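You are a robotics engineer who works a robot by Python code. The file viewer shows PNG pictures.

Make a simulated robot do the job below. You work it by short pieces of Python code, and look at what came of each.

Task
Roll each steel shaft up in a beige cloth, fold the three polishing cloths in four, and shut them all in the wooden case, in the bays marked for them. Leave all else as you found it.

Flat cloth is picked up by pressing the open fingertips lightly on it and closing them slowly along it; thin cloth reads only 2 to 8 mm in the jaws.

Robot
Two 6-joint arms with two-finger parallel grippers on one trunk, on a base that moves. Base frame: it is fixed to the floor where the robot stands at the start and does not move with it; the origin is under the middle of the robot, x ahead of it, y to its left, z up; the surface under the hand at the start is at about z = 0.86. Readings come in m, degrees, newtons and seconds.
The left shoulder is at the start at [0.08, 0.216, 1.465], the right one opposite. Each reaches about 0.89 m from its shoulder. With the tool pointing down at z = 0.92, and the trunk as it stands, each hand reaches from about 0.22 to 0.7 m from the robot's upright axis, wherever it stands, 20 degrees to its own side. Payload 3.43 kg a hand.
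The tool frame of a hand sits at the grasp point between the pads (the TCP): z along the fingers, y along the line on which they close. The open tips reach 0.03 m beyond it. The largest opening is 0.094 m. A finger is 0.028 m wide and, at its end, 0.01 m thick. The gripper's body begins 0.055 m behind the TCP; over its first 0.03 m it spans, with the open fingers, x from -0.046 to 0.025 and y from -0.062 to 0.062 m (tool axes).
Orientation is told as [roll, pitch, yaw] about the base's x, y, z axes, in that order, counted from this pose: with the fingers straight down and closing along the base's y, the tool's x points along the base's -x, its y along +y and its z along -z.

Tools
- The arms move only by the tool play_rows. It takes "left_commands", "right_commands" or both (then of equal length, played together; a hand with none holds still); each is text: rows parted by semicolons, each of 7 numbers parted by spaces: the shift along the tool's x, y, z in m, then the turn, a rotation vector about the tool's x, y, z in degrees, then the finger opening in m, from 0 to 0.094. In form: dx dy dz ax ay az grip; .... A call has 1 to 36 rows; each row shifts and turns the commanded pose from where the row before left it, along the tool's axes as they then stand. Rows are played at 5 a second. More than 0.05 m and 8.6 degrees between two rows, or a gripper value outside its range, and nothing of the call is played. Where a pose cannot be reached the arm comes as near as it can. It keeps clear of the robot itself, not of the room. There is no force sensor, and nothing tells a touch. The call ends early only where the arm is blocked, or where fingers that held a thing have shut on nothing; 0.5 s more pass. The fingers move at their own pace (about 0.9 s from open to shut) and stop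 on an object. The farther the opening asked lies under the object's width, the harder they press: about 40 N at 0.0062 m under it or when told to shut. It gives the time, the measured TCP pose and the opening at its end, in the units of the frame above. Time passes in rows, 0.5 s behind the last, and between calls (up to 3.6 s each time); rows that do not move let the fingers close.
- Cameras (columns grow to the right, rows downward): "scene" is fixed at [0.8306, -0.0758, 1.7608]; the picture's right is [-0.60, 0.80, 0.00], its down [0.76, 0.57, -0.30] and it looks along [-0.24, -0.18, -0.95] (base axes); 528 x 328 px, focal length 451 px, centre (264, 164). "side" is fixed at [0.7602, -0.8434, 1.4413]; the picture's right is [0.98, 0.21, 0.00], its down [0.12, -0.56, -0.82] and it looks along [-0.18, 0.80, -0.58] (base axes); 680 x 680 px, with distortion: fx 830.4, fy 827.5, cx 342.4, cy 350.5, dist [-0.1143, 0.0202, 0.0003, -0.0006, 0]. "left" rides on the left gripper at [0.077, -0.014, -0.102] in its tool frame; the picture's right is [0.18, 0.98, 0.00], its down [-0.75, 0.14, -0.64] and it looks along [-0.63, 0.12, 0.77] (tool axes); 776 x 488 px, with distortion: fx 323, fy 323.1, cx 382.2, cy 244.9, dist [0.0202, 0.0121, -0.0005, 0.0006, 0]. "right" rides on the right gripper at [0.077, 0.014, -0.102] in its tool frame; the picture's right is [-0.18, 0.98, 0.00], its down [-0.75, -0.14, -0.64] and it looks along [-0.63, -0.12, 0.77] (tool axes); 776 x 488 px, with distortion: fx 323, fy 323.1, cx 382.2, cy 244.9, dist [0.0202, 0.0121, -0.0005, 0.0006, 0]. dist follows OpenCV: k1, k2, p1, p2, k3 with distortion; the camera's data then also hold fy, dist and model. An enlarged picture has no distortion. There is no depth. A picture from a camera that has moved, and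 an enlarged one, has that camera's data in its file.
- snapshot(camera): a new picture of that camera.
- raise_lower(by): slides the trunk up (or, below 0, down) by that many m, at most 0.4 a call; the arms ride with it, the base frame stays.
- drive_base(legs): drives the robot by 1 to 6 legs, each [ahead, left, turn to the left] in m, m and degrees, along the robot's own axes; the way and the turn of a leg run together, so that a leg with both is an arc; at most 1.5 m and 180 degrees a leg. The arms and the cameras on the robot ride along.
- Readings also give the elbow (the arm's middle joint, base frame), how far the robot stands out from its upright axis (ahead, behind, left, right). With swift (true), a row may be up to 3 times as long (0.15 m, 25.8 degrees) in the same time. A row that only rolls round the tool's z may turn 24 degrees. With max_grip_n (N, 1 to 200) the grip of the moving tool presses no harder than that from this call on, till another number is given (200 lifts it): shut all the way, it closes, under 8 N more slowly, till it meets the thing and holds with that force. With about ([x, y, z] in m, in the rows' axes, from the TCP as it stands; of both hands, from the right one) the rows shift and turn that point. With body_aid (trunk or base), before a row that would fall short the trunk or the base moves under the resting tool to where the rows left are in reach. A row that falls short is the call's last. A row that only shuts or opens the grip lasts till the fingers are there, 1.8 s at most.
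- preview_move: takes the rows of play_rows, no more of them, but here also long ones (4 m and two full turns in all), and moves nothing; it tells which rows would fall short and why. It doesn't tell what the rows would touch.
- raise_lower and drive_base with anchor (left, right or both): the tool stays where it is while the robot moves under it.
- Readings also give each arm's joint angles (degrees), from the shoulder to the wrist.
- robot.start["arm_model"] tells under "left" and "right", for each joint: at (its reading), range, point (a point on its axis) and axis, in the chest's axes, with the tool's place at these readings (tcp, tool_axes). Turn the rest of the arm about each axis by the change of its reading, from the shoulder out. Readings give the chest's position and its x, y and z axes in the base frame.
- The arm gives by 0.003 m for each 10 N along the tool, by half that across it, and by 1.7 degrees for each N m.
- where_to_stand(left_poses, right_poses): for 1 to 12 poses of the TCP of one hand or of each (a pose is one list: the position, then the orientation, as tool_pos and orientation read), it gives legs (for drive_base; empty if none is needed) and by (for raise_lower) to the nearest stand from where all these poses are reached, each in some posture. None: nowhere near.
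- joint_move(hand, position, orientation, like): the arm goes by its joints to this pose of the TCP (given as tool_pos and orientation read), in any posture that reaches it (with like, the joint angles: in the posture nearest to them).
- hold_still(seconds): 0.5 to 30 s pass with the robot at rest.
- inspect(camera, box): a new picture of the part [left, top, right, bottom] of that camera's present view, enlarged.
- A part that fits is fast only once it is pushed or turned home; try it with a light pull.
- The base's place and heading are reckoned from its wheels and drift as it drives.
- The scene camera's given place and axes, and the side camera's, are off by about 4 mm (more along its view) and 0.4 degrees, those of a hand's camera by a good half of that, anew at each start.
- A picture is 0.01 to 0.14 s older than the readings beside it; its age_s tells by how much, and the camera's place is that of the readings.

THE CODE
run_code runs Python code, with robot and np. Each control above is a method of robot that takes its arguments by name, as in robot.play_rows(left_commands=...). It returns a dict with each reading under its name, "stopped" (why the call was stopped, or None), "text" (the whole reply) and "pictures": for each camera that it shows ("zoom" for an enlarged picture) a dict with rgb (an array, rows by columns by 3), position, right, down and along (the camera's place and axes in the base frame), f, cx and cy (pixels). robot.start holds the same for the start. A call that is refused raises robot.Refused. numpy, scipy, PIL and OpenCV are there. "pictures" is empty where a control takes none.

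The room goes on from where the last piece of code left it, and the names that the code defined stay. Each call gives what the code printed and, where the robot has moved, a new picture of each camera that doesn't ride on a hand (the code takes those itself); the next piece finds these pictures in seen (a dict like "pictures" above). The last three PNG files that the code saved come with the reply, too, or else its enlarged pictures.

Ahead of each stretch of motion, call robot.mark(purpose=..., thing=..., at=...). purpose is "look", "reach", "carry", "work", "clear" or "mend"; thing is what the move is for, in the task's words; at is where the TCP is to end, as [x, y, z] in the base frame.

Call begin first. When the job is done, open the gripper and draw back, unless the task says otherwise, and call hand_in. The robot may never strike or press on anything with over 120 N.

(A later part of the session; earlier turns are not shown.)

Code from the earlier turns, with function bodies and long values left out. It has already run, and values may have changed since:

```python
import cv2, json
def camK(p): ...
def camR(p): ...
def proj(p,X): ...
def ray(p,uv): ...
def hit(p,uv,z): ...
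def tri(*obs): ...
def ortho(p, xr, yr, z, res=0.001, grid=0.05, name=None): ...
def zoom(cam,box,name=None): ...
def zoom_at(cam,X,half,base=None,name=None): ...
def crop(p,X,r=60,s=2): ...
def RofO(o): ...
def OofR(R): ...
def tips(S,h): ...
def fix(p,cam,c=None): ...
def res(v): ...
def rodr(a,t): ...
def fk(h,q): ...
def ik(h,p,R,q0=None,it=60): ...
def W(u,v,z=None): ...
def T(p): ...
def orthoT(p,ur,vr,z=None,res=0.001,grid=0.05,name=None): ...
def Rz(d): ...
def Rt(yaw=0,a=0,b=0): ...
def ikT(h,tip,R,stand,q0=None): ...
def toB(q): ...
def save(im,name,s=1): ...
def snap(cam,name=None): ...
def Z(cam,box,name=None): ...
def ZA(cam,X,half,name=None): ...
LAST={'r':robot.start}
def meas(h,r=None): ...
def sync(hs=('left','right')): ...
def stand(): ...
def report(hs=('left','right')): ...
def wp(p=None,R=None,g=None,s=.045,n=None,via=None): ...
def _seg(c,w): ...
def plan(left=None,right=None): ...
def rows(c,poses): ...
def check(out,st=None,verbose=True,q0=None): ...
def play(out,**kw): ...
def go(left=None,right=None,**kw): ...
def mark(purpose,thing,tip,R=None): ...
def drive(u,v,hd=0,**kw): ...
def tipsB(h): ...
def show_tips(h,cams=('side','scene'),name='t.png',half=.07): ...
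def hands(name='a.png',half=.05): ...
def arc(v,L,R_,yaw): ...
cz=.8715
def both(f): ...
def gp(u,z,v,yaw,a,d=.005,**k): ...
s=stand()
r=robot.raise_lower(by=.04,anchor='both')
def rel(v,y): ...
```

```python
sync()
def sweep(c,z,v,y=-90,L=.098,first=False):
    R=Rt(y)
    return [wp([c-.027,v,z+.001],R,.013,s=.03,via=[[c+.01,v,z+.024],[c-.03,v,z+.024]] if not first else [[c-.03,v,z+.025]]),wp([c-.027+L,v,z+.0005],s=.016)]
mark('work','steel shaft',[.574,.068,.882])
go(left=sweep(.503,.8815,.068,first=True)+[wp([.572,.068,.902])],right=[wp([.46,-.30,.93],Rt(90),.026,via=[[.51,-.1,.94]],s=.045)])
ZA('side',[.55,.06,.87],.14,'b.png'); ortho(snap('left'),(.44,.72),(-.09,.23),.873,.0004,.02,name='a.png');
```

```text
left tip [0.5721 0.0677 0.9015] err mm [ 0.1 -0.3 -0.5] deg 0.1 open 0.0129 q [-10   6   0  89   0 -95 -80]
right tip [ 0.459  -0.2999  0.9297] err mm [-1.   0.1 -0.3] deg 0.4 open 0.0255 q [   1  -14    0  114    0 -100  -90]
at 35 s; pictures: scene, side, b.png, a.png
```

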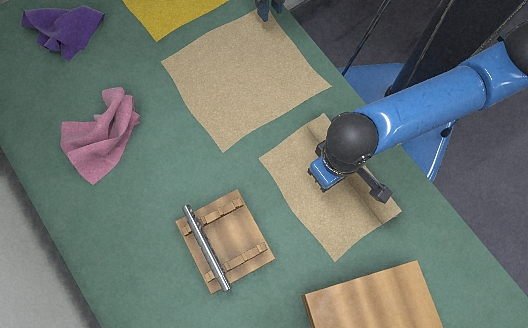

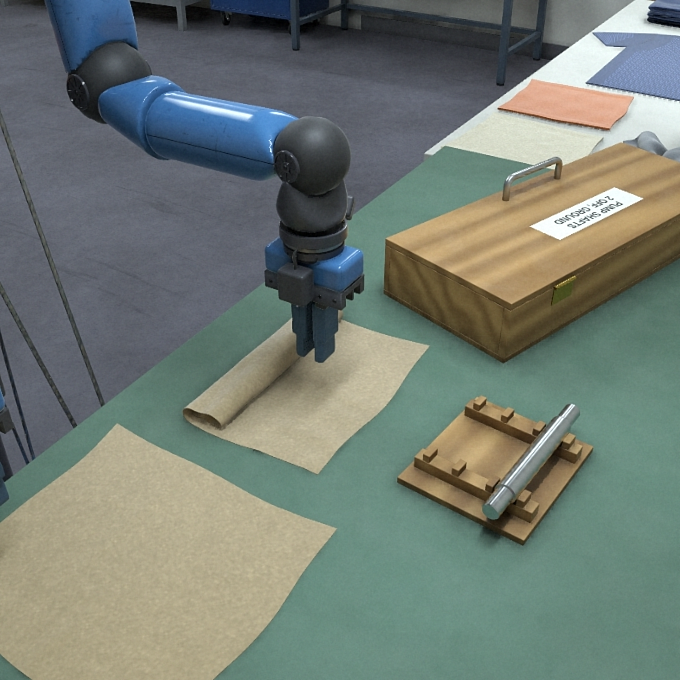

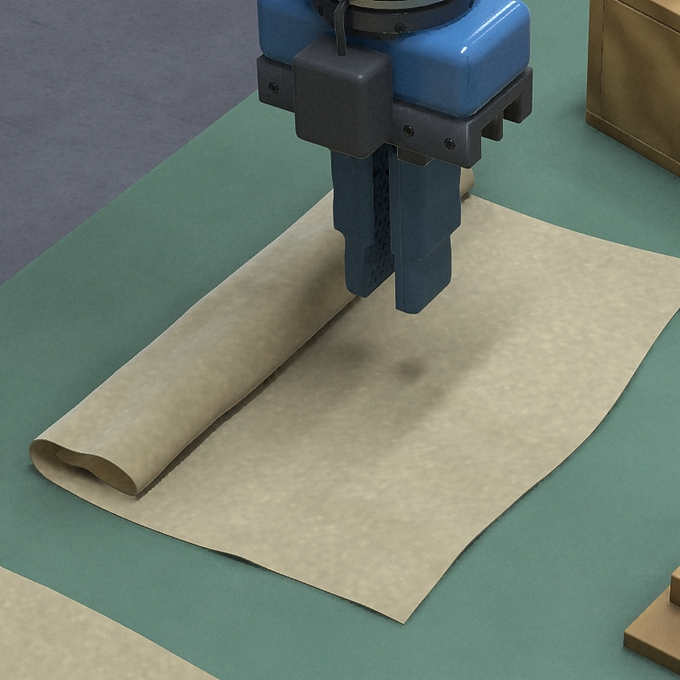

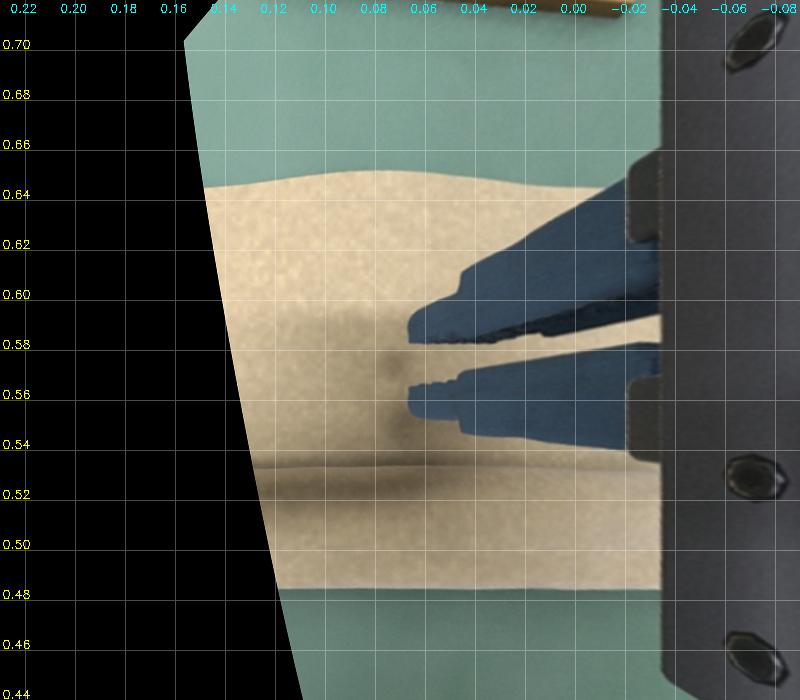

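```python
z1=ZA('side',[.51,-.03,.87],.05,'a.png'); z2=ZA('left',[.51,.05,.875],.05,'b.png'); z3=ZA('scene',[.53,.06,.87],.14); save(z3,'c.png',2)
```

```text
at 35 s; pictures: a.png, b.png, c.png
```

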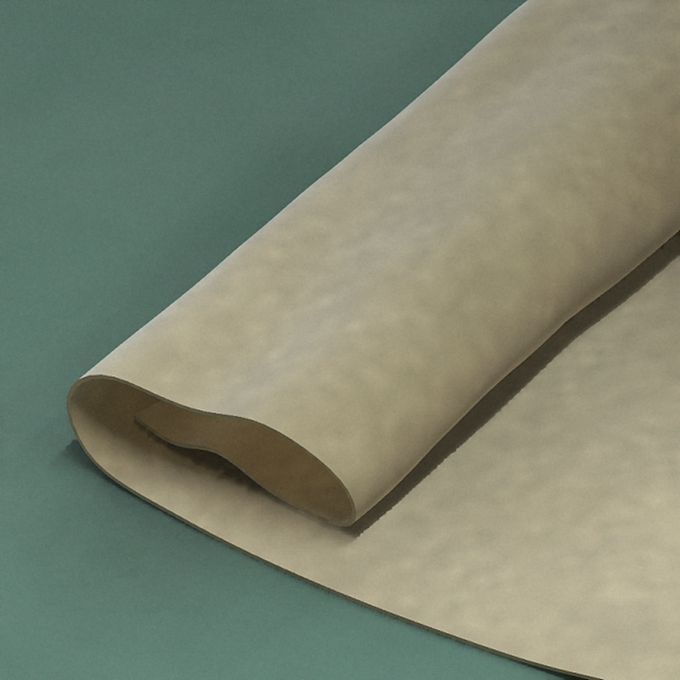

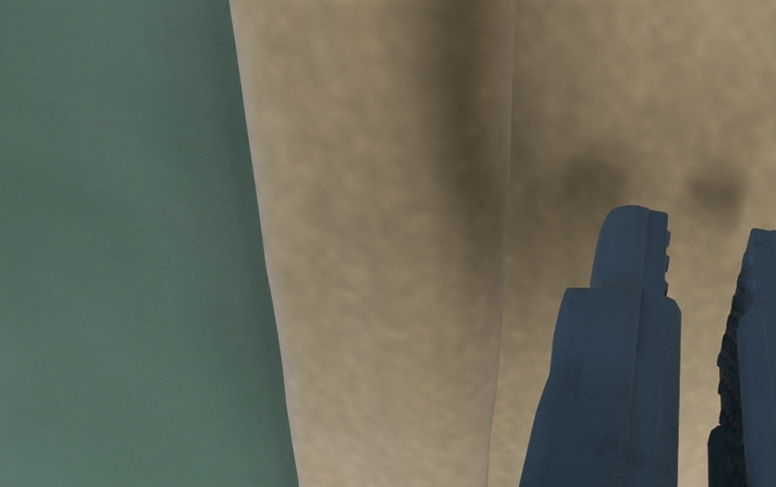

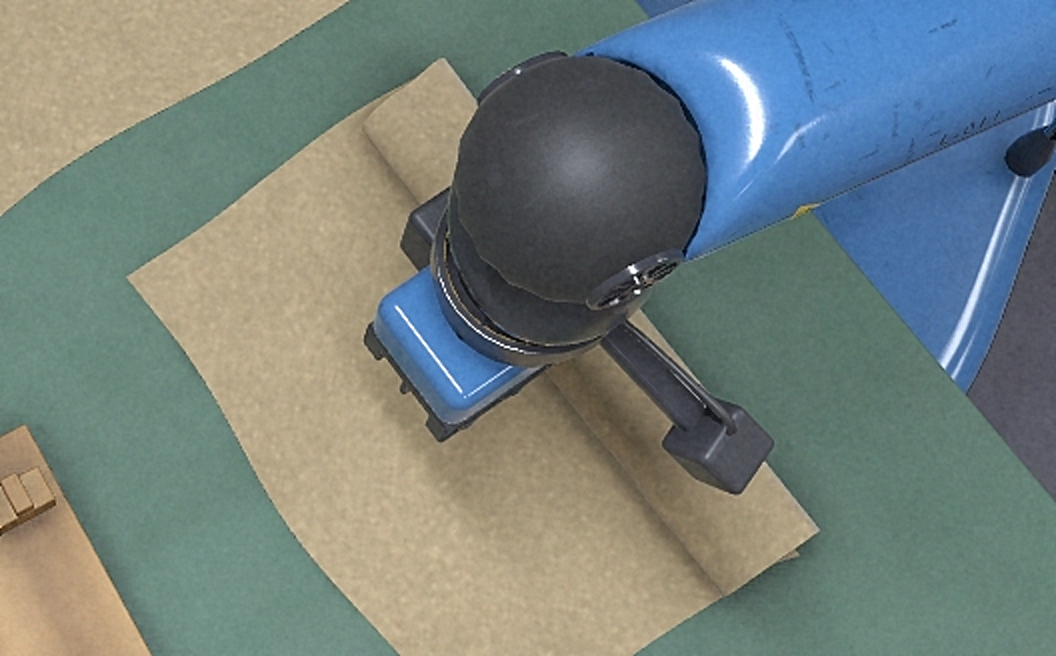

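```python
mark('work','steel shaft',[.58,.068,.879])
go(left=[wp([.486,.068,.880],g=.008,s=.03,via=[[.52,.068,.908],[.48,.068,.908]]),wp([.530,.068,.879],s=.015)])
ZA('side',[.55,.06,.87],.14,'b.png'); ortho(snap('left'),(.44,.72),(-.09,.23),.873,.0004,.02,name='a.png');
```

```text
left tip [0.5302 0.0672 0.8809] err mm [ 0.2 -0.8  1.9] deg 0.4 open 0.0073 q [-11  -1   0  93   0 -92 -79]
at 38 s; pictures: scene, side, b.png, a.png
```

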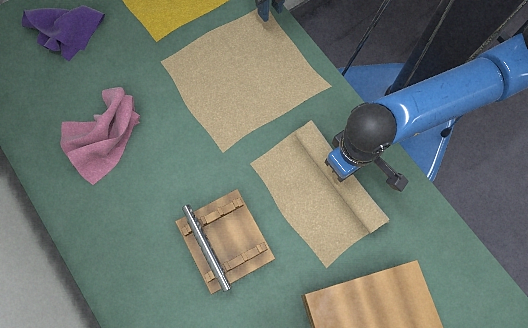

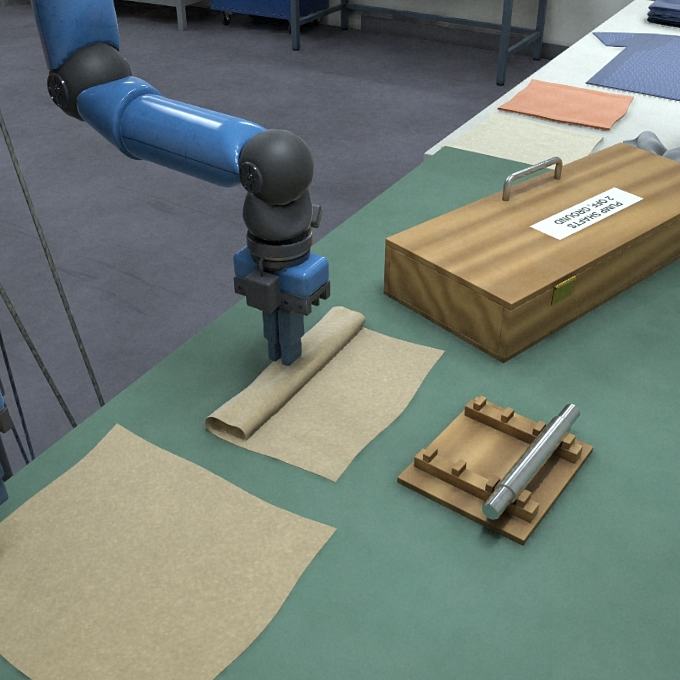

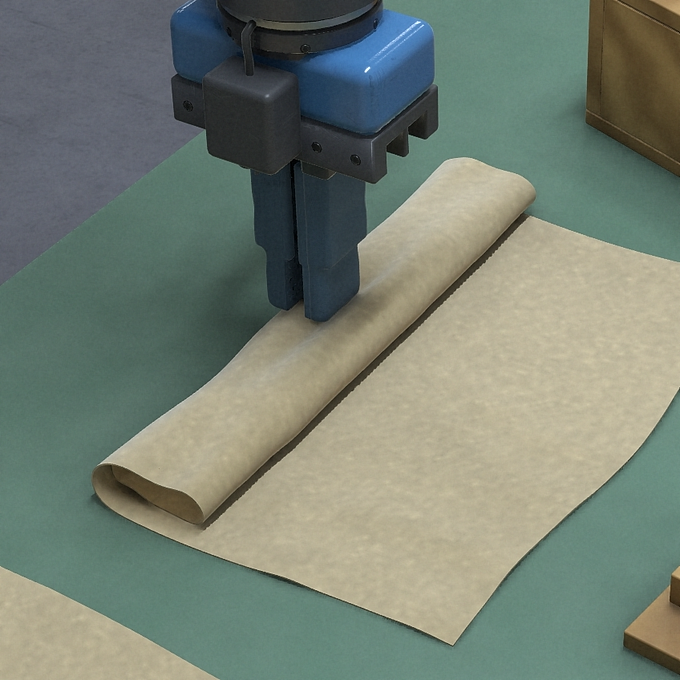

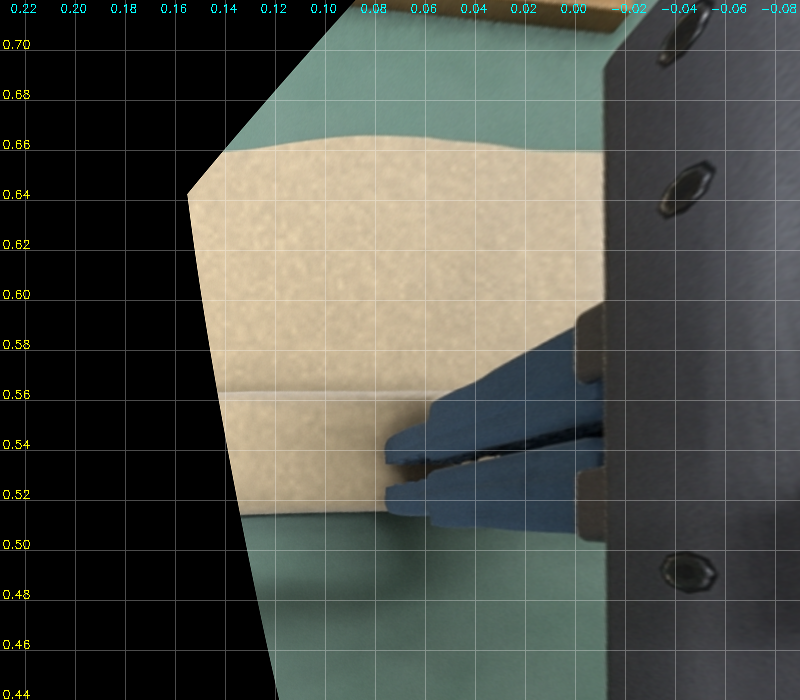

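```python
def edges(v=.1):
    p=snap('scene'); return p
go(left=[wp([.556,.068,.881],s=.009)])
ZA('side',[.57,.06,.87],.14,'b.png'); ortho(snap('left'),(.46,.74),(-.09,.23),.873,.0004,.02,name='a.png');
```

```text
left tip [0.5554 0.0682 0.8821] err mm [-0.6  0.2  1.1] deg 0.4 open 0.0073 q [-10   3   0  89   0 -92 -80]
at 39 s; pictures: scene, side, b.png, a.png
```

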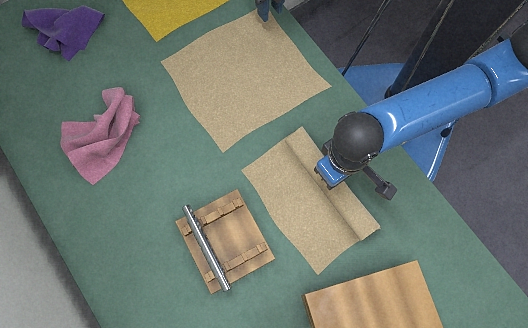

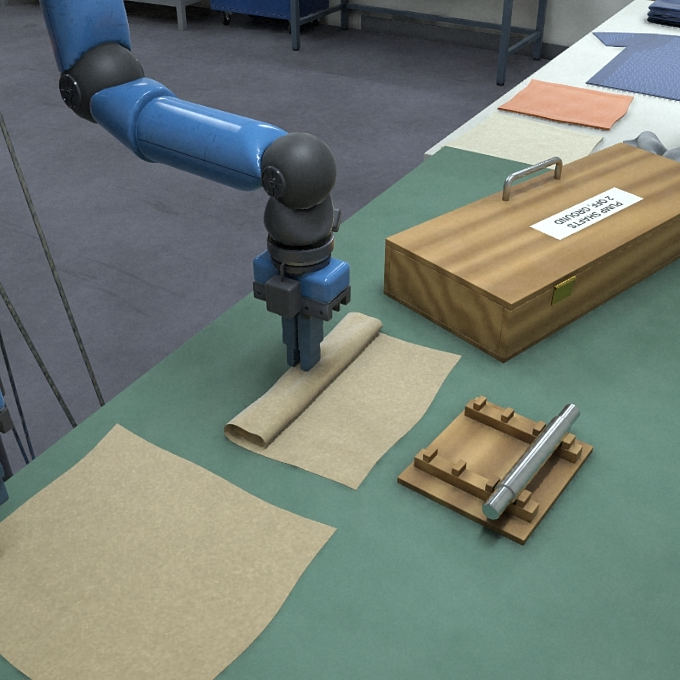

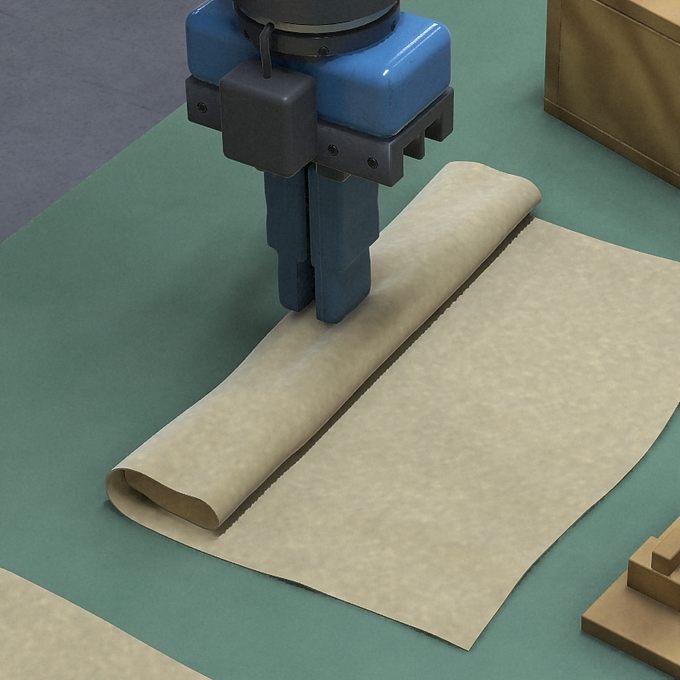

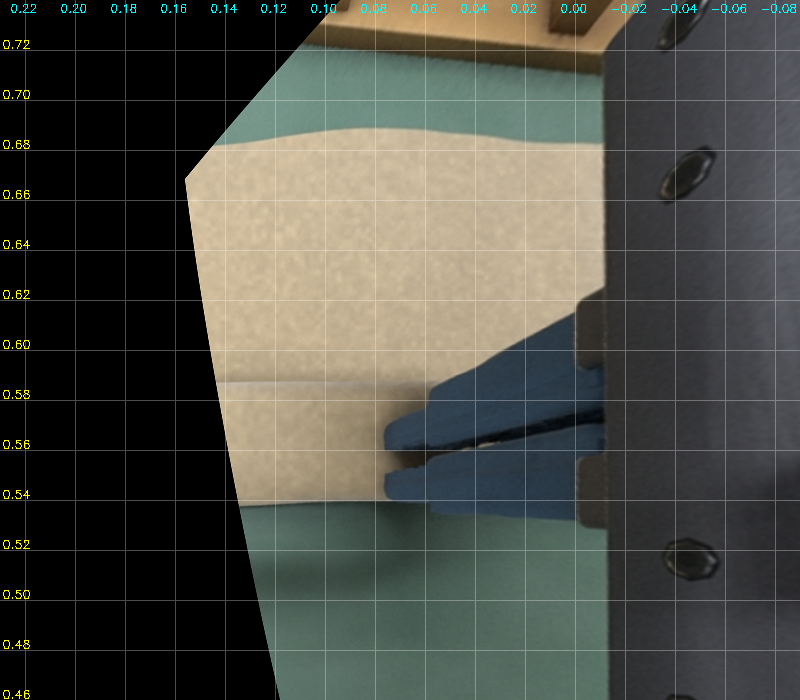

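```python
def stroke(c,v,R=.0123,cz=.8722,p=.003,al=18,t0=-.010,t1=.012,fe=55,y=-90,g=.012,lead=True):
    a=np.radians(al); n=np.array([np.sin(a),0,np.cos(a)]); e=np.array([np.cos(a),0,-np.sin(a)]); C=np.array([c,v,cz]); U=np.array([1.,0,0]); r=.004
    P=lambda t: C+(t-t0)*U+n*(R-p)+t*e
    o=[wp(P(t0)+[0,0,.010],Rt(y,-al),g,s=.03)] if lead else []
    o+=[wp(P(t0)),wp(P(t1),s=.012)]
    for f in np.radians(np.linspace(al,fe,3)[1:]):
        D=t1-t0+(R+r)*(f-a); o.append(wp(C+D*U+(R+r-p)*np.array([np.sin(f),0,np.cos(f)])-r*n+t1*e))
    return o,c+D
o,c1=stroke(.5735,.068); print(c1,[w['p'] for w in o])
mark('work','steel shaft',o[-1]['p'])
go(left=[wp([.556,.068,.890])]+o[:3])
ZA('side',[.60,.06,.87],.14,'b.png'); ortho(snap('left'),(.46,.74),(-.09,.23),.873,.0004,.02,name='a.png');
```

```text
0.6060260807187778 [array([0.5669, 0.068 , 0.8941]), array([0.5669, 0.068 , 0.8841]), array([0.6098, 0.068 , 0.8773]), array([0.6189, 0.068 , 0.8754]), array([0.6271, 0.068 , 0.8723])]
left tip [0.6097 0.0682 0.877 ] err mm [-0.1  0.2 -0.4] deg 0.4 open 0.0105 q [ -8  26   0  53   2 -97 -82]
at 41 s; pictures: scene, side, b.png, a.png
```

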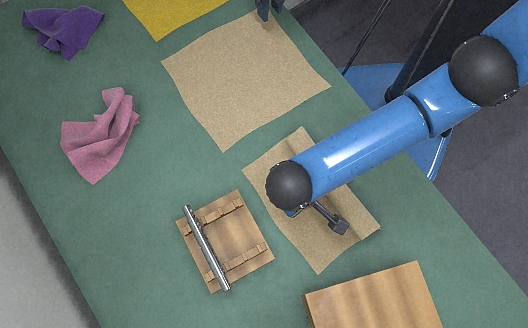

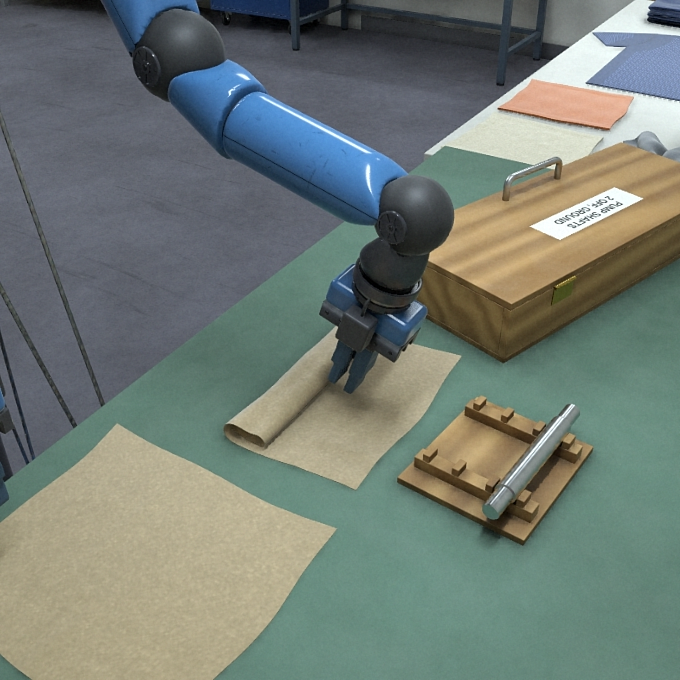

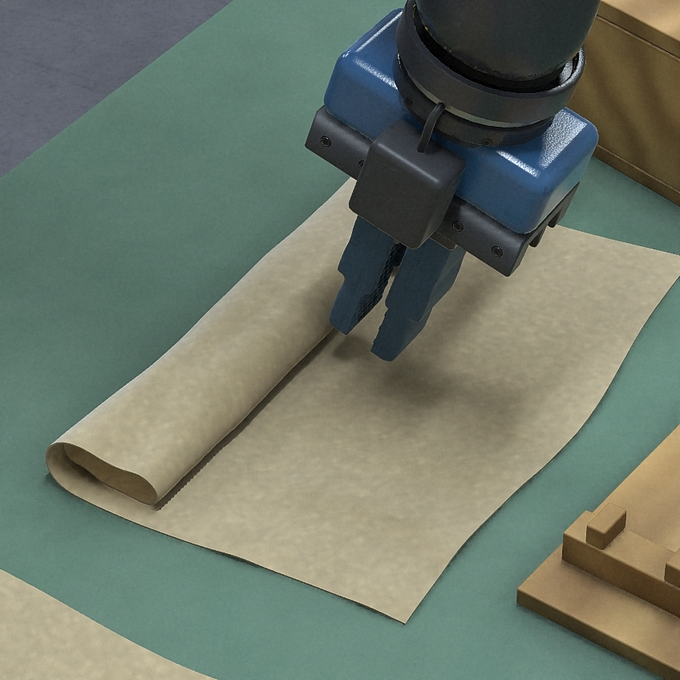

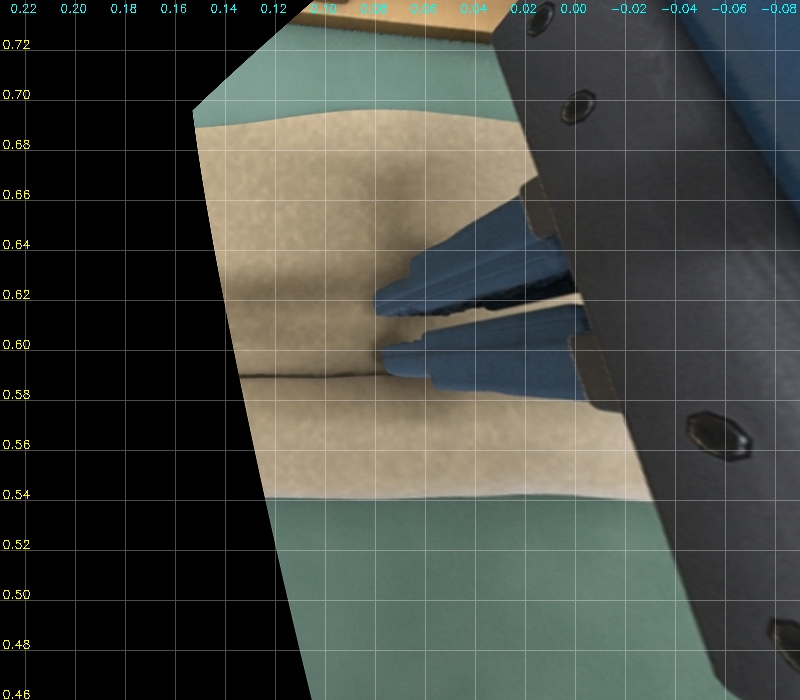

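```python
zs_=ZA('side',[.565,.06,.87],.11); zc_=ZA('scene',[.565,.06,.87],.10); zl_=snap('left')
ims=[ortho(p,(.51,.61),(-.08,.21),.861,.00025,.01) for p in(zs_,zc_,zl_)]
save(np.vstack(ims),'a.png'); print([p['position'] for p in(zs_,zc_,zl_)])
z=ZA('side',[.56,.0,.875],.05); g=cv2.cvtColor(z['rgb'],cv2.COLOR_RGB2GRAY).astype(float); g=cv2.GaussianBlur(g,(0,0),2)
save(np.clip((g-90)*3,0,255).astype(np.uint8),'b.png')
```

```text
[array([ 0.9833, -0.5711,  1.4429]), array([0.8142, 0.185 , 1.7586]), array([0.635 , 0.1434, 1.0062])]
at 41 s; pictures: a.png, b.png
```

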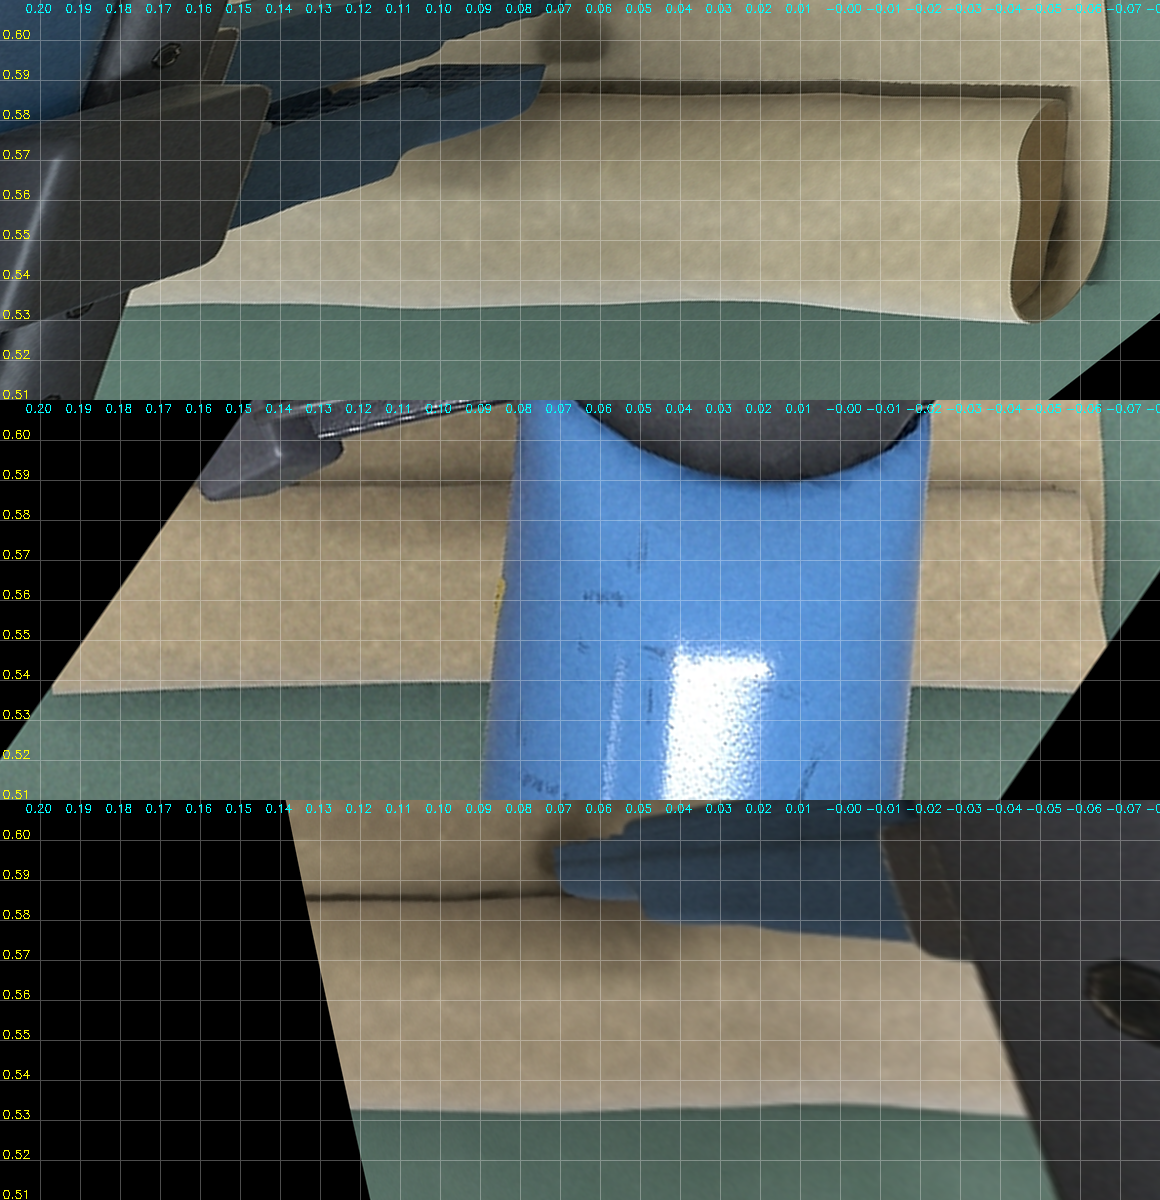

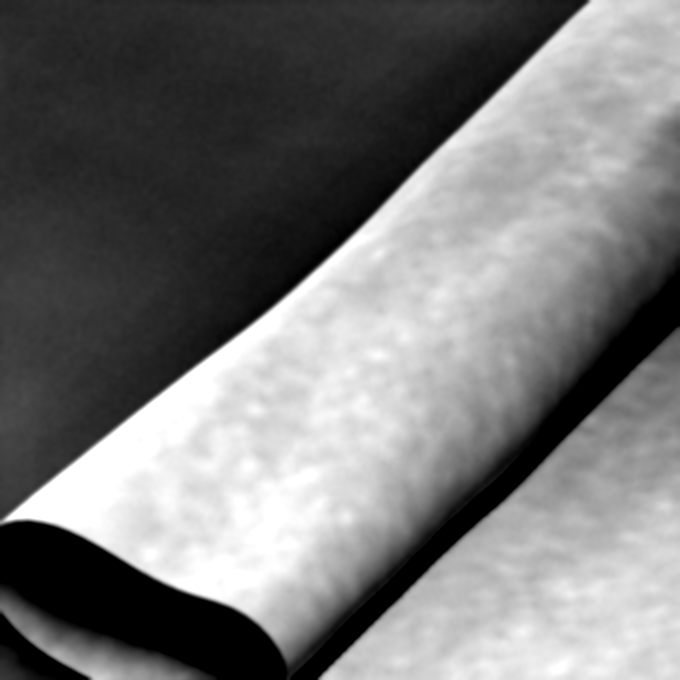

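```python
mark('work','steel shaft',[.595,.068,.880])
go(left=[wp([.572,.068,.896],Rt(-90,-10),.006,via=[[.605,.068,.90]],s=.02),wp([.572,.068,.8805],s=.008)])
a=ZA('side',[.585,.03,.875],.085)
go(left=[wp([.592,.068,.879],s=.007)])
b=ZA('side',[.585,.03,.875],.085); save(np.hstack([a['rgb'],b['rgb']]),'b.png')
ortho(snap('left'),(.50,.74),(-.04,.18),.873,.0003,.01,name='a.png');
```

```text
left tip [0.5737 0.0676 0.8845] err mm [ 1.7 -0.4  4. ] deg 0.3 open 0.006 q [ -9  13   0  76   2 -99 -81]
left tip [0.5934 0.0677 0.8805] err mm [ 1.4 -0.3  1.5] deg 0.4 open 0.0062 q [ -8  16   0  70   2 -97 -82]
at 44 s; pictures: scene, side, b.png, a.png
```

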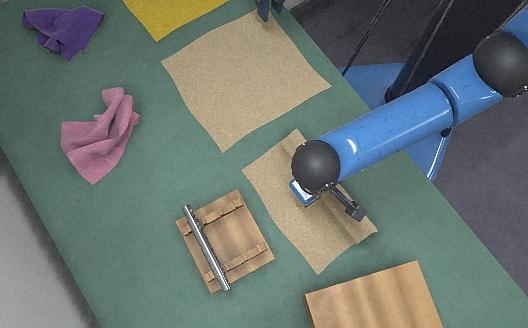

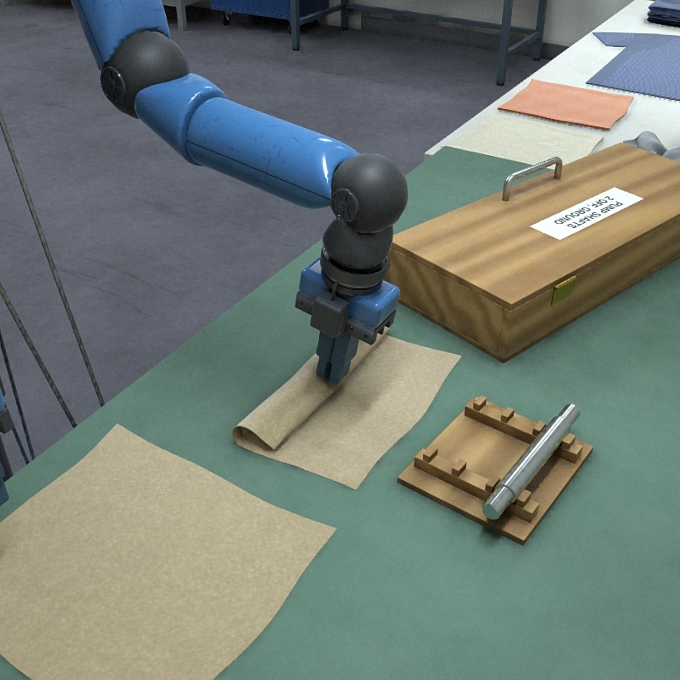

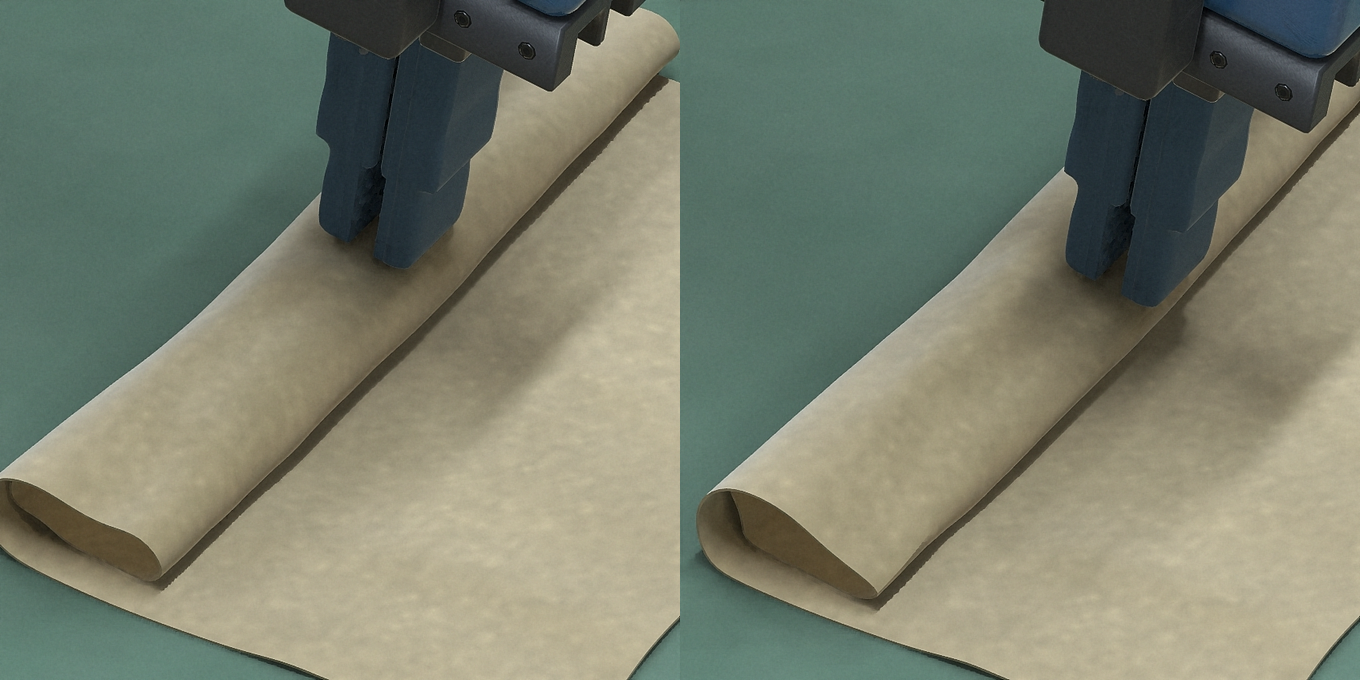

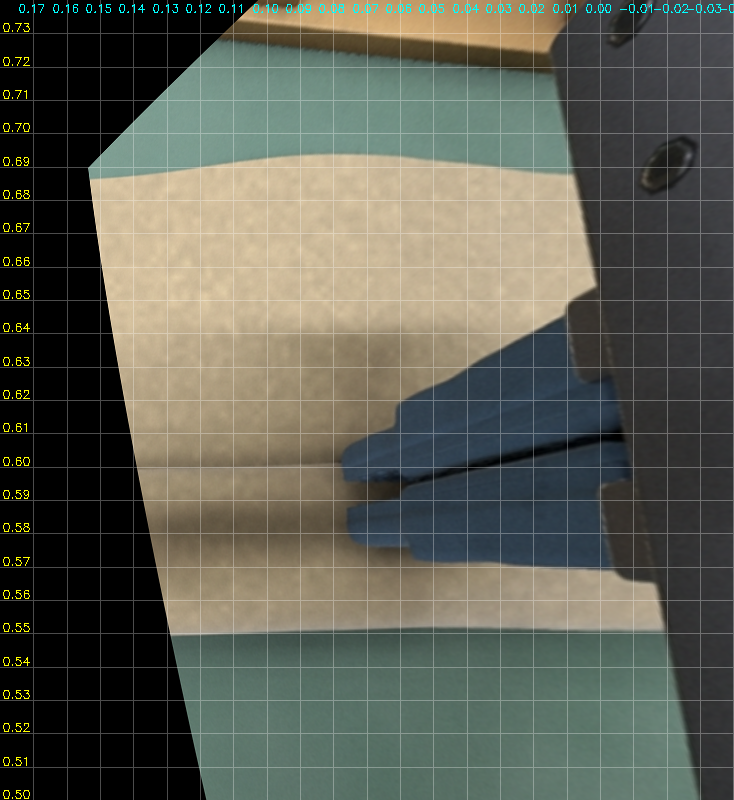

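```python
Rp=Rt(-38,1)
mark('work','steel shaft',[.60,.068,.881])
go(left=[wp([.575,.068,.890],Rt(-90,-5),s=.012),wp([.553,.068,.895],Rp,.05),wp([.553,.068,.881],s=.008)])
a=ZA('side',[.59,.03,.875],.095)
go(left=[wp([.603,.068,.881],s=.01)])
b=ZA('side',[.59,.03,.875],.095); save(np.hstack([a['rgb'],b['rgb']]),'b.png')
ortho(snap('left'),(.50,.74),(-.04,.18),.873,.0003,.01,name='a.png');
```

```text
left tip [0.5536 0.0679 0.8834] err mm [ 0.6 -0.1  2.4] deg 0.4 open 0.0503 q [-10   2   0  90   0 -91 -28]
left tip [0.6031 0.0672 0.8838] err mm [ 0.1 -0.8  2.8] deg 0.4 open 0.0504 q [ -9  10   0  80   0 -90 -29]
at 48 s; pictures: scene, side, b.png, a.png
```

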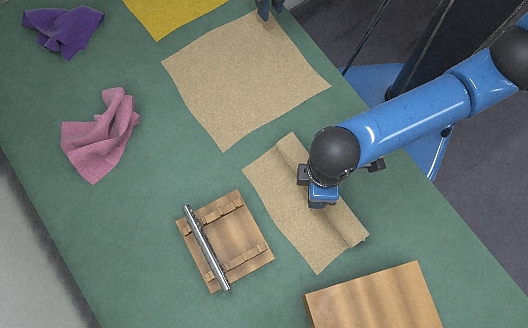

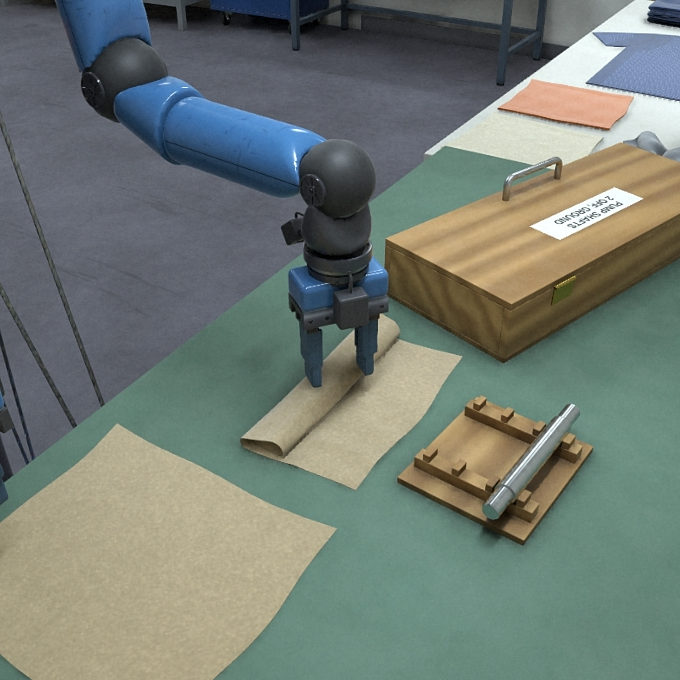

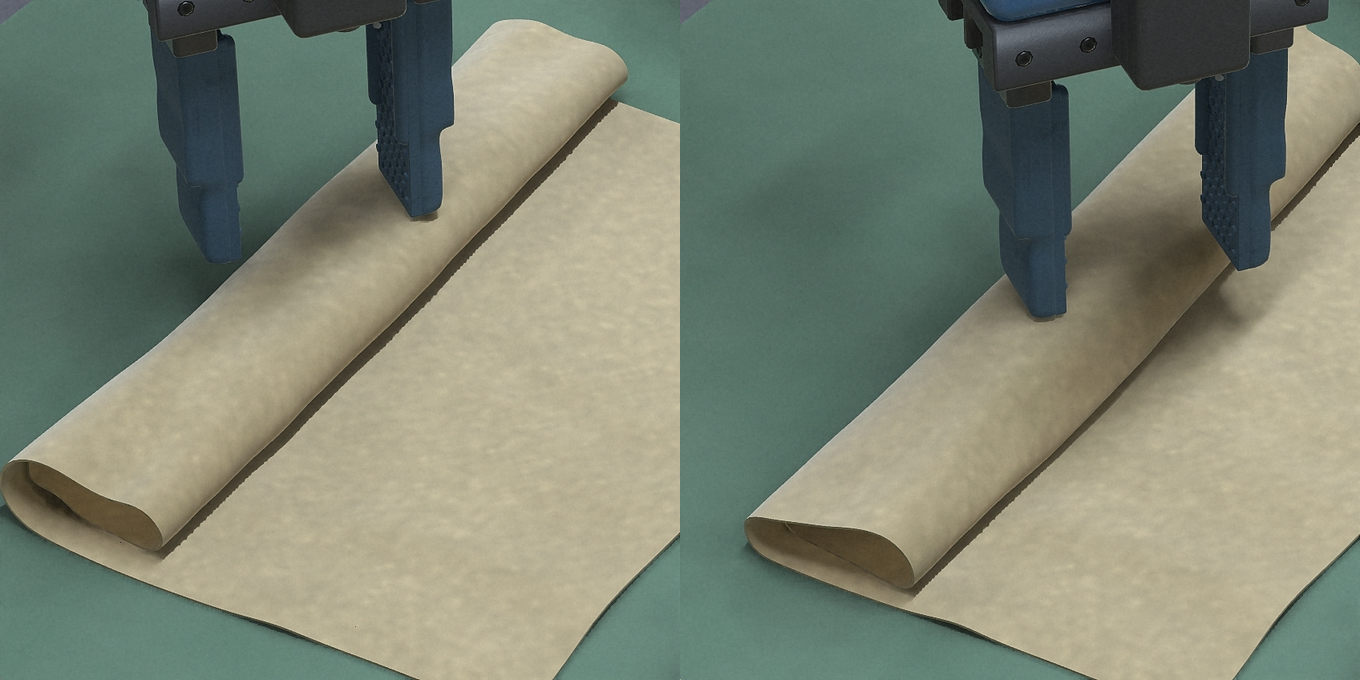

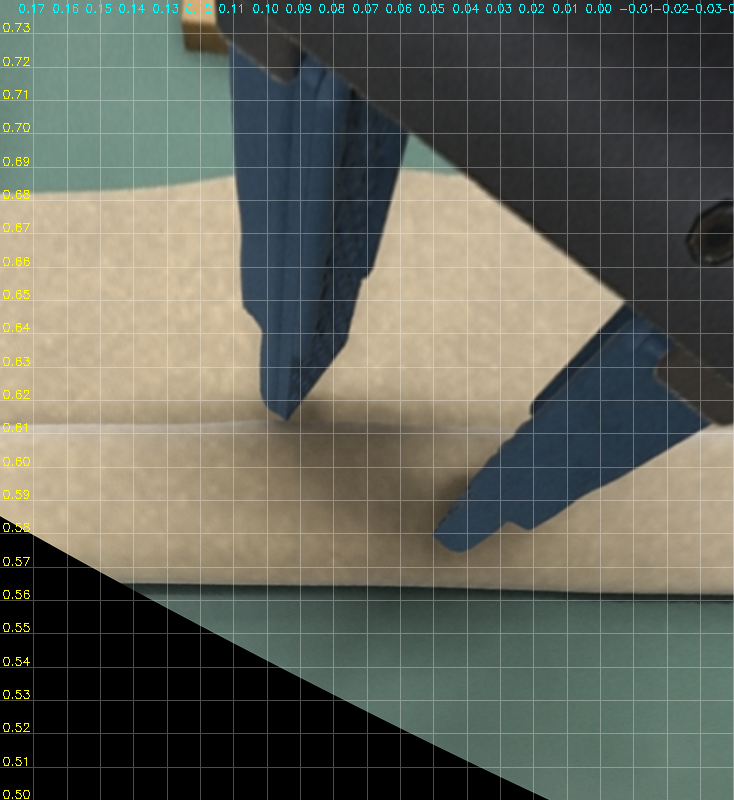

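```python
mark('work','steel shaft',[.636,.068,.881])
go(left=[wp([.636,.068,.881],s=.011)])
a=ZA('side',[.61,.03,.875],.095)
go(left=[wp([.636,.068,.888]),wp([.625,.068,.897])])
b=ZA('side',[.61,.03,.875],.095); save(np.hstack([a['rgb'],b['rgb']]),'b.png')
def prof(v0,u0,name='a.png'):
    ims=[ortho(p,(u0-.05,u0+.10),(v0-.15,v0+.15),.861,.0003,.01) for p in(ZA('side',[u0+.02,v0,.87],.13),ZA('scene',[u0+.02,v0,.87],.12))]
    save(np.vstack(ims),name)
prof(.068,.61)
```

```text
left tip [0.6365 0.068  0.8845] err mm [ 0.5 -0.   3.5] deg 0.6 open 0.0504 q [ -8  16   0  72   0 -88 -30]
left tip [0.6248 0.0683 0.8972] err mm [-0.2  0.3  0.2] deg 0.2 open 0.0503 q [ -9  14   0  78   0 -91 -30]
at 50 s; pictures: scene, side, b.png, a.png
```

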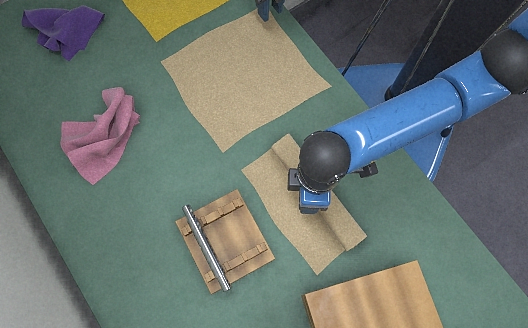

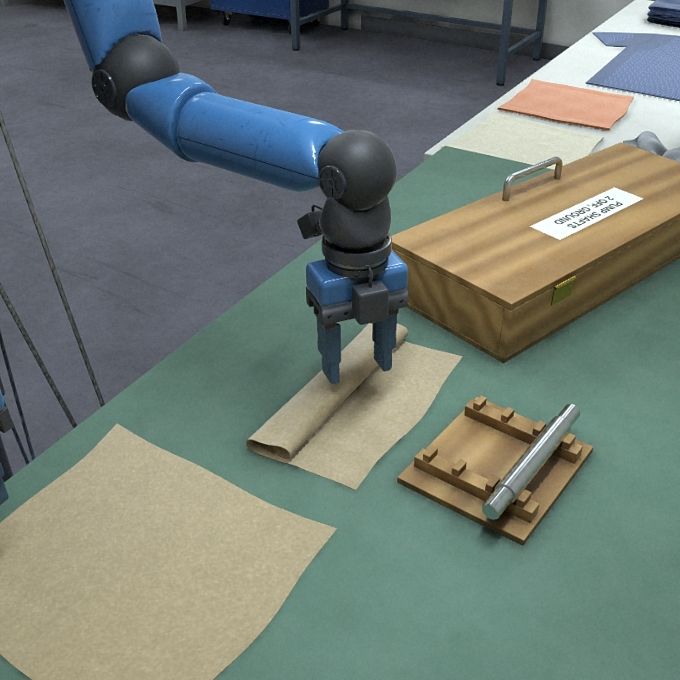

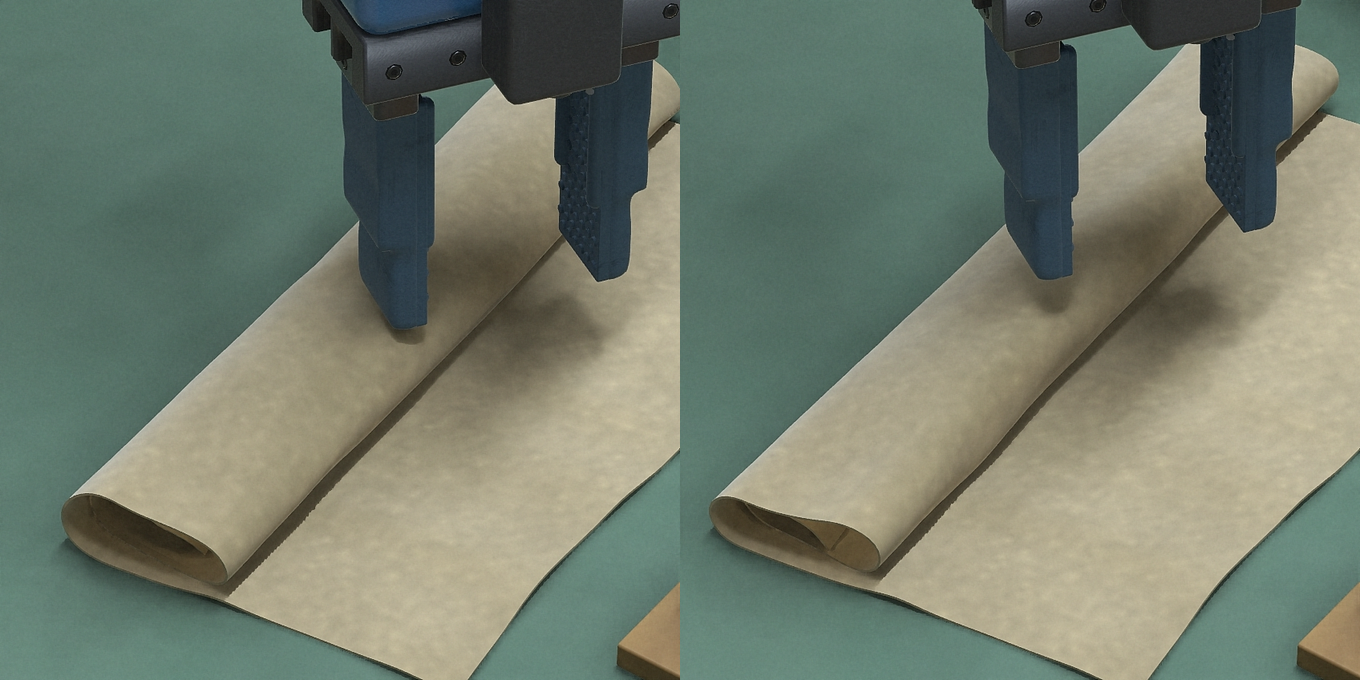

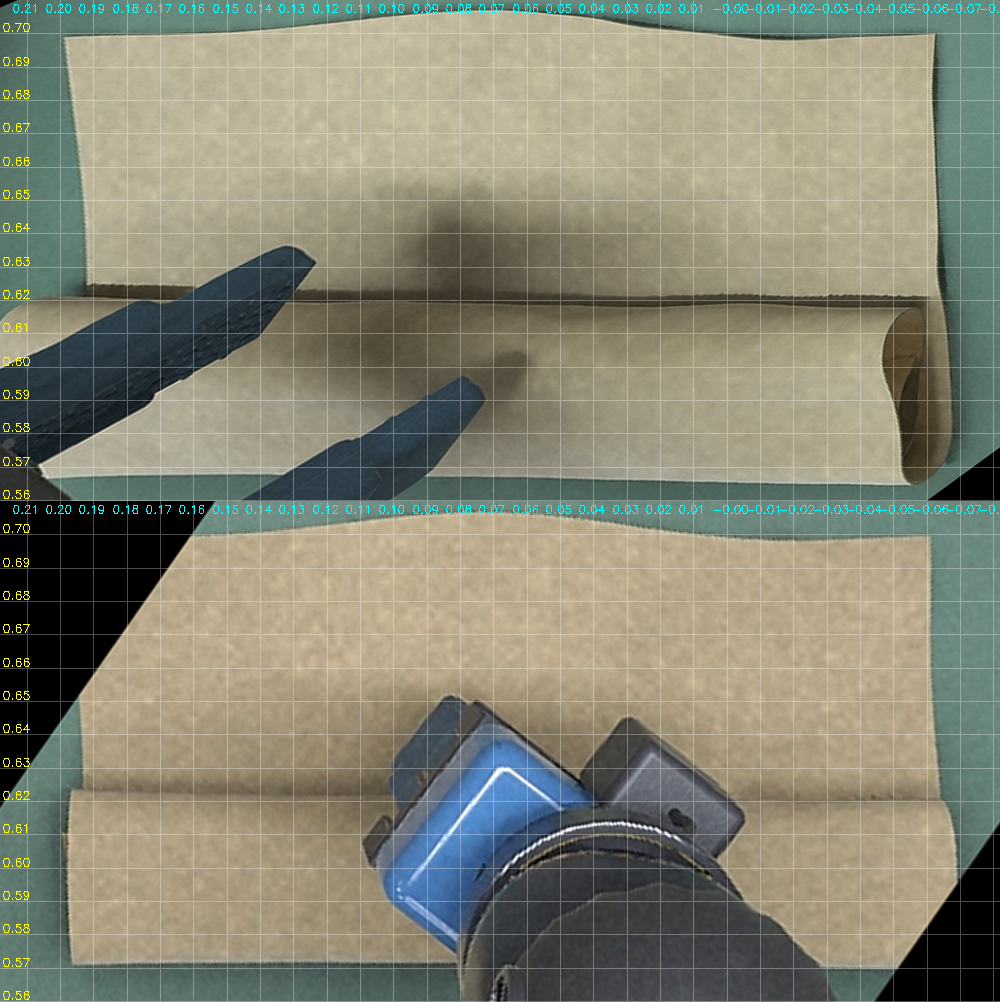

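```python
cu=.608; cz=.873
mark('work','steel shaft',[.52,.068,cz])
go(left=[gp(cu,cz+.027,.068,-90,12,g=.038),gp(cu,cz,.068,-90,12,s=.009,g=.036),wp(g=0.)],max_grip_n=25)
a=ZA('side',[.58,.03,.875],.11)
assert .02<LAST['r']['left_opening']<.032
go(left=[gp(.545,cz+.018,.068,-90,-22,s=.012,via=[[.60,.068,cz+.016]])])
b=ZA('side',[.58,.03,.875],.11); save(np.hstack([a['rgb'],b['rgb']]),'b.png')
```

```text
left tip [0.609  0.0681 0.8686] err mm [-0.   0.1  0.5] deg 0.2 open 0.0244 q [-10   4   0  84  -2 -76 -80]
left tip [0.5439 0.068  0.8863] err mm [ 0.7 -0.  -0.1] deg 0.2 open 0.0242 q [  -8   16    0   70    3 -107  -82]
at 56 s; pictures: scene, side, b.png
```

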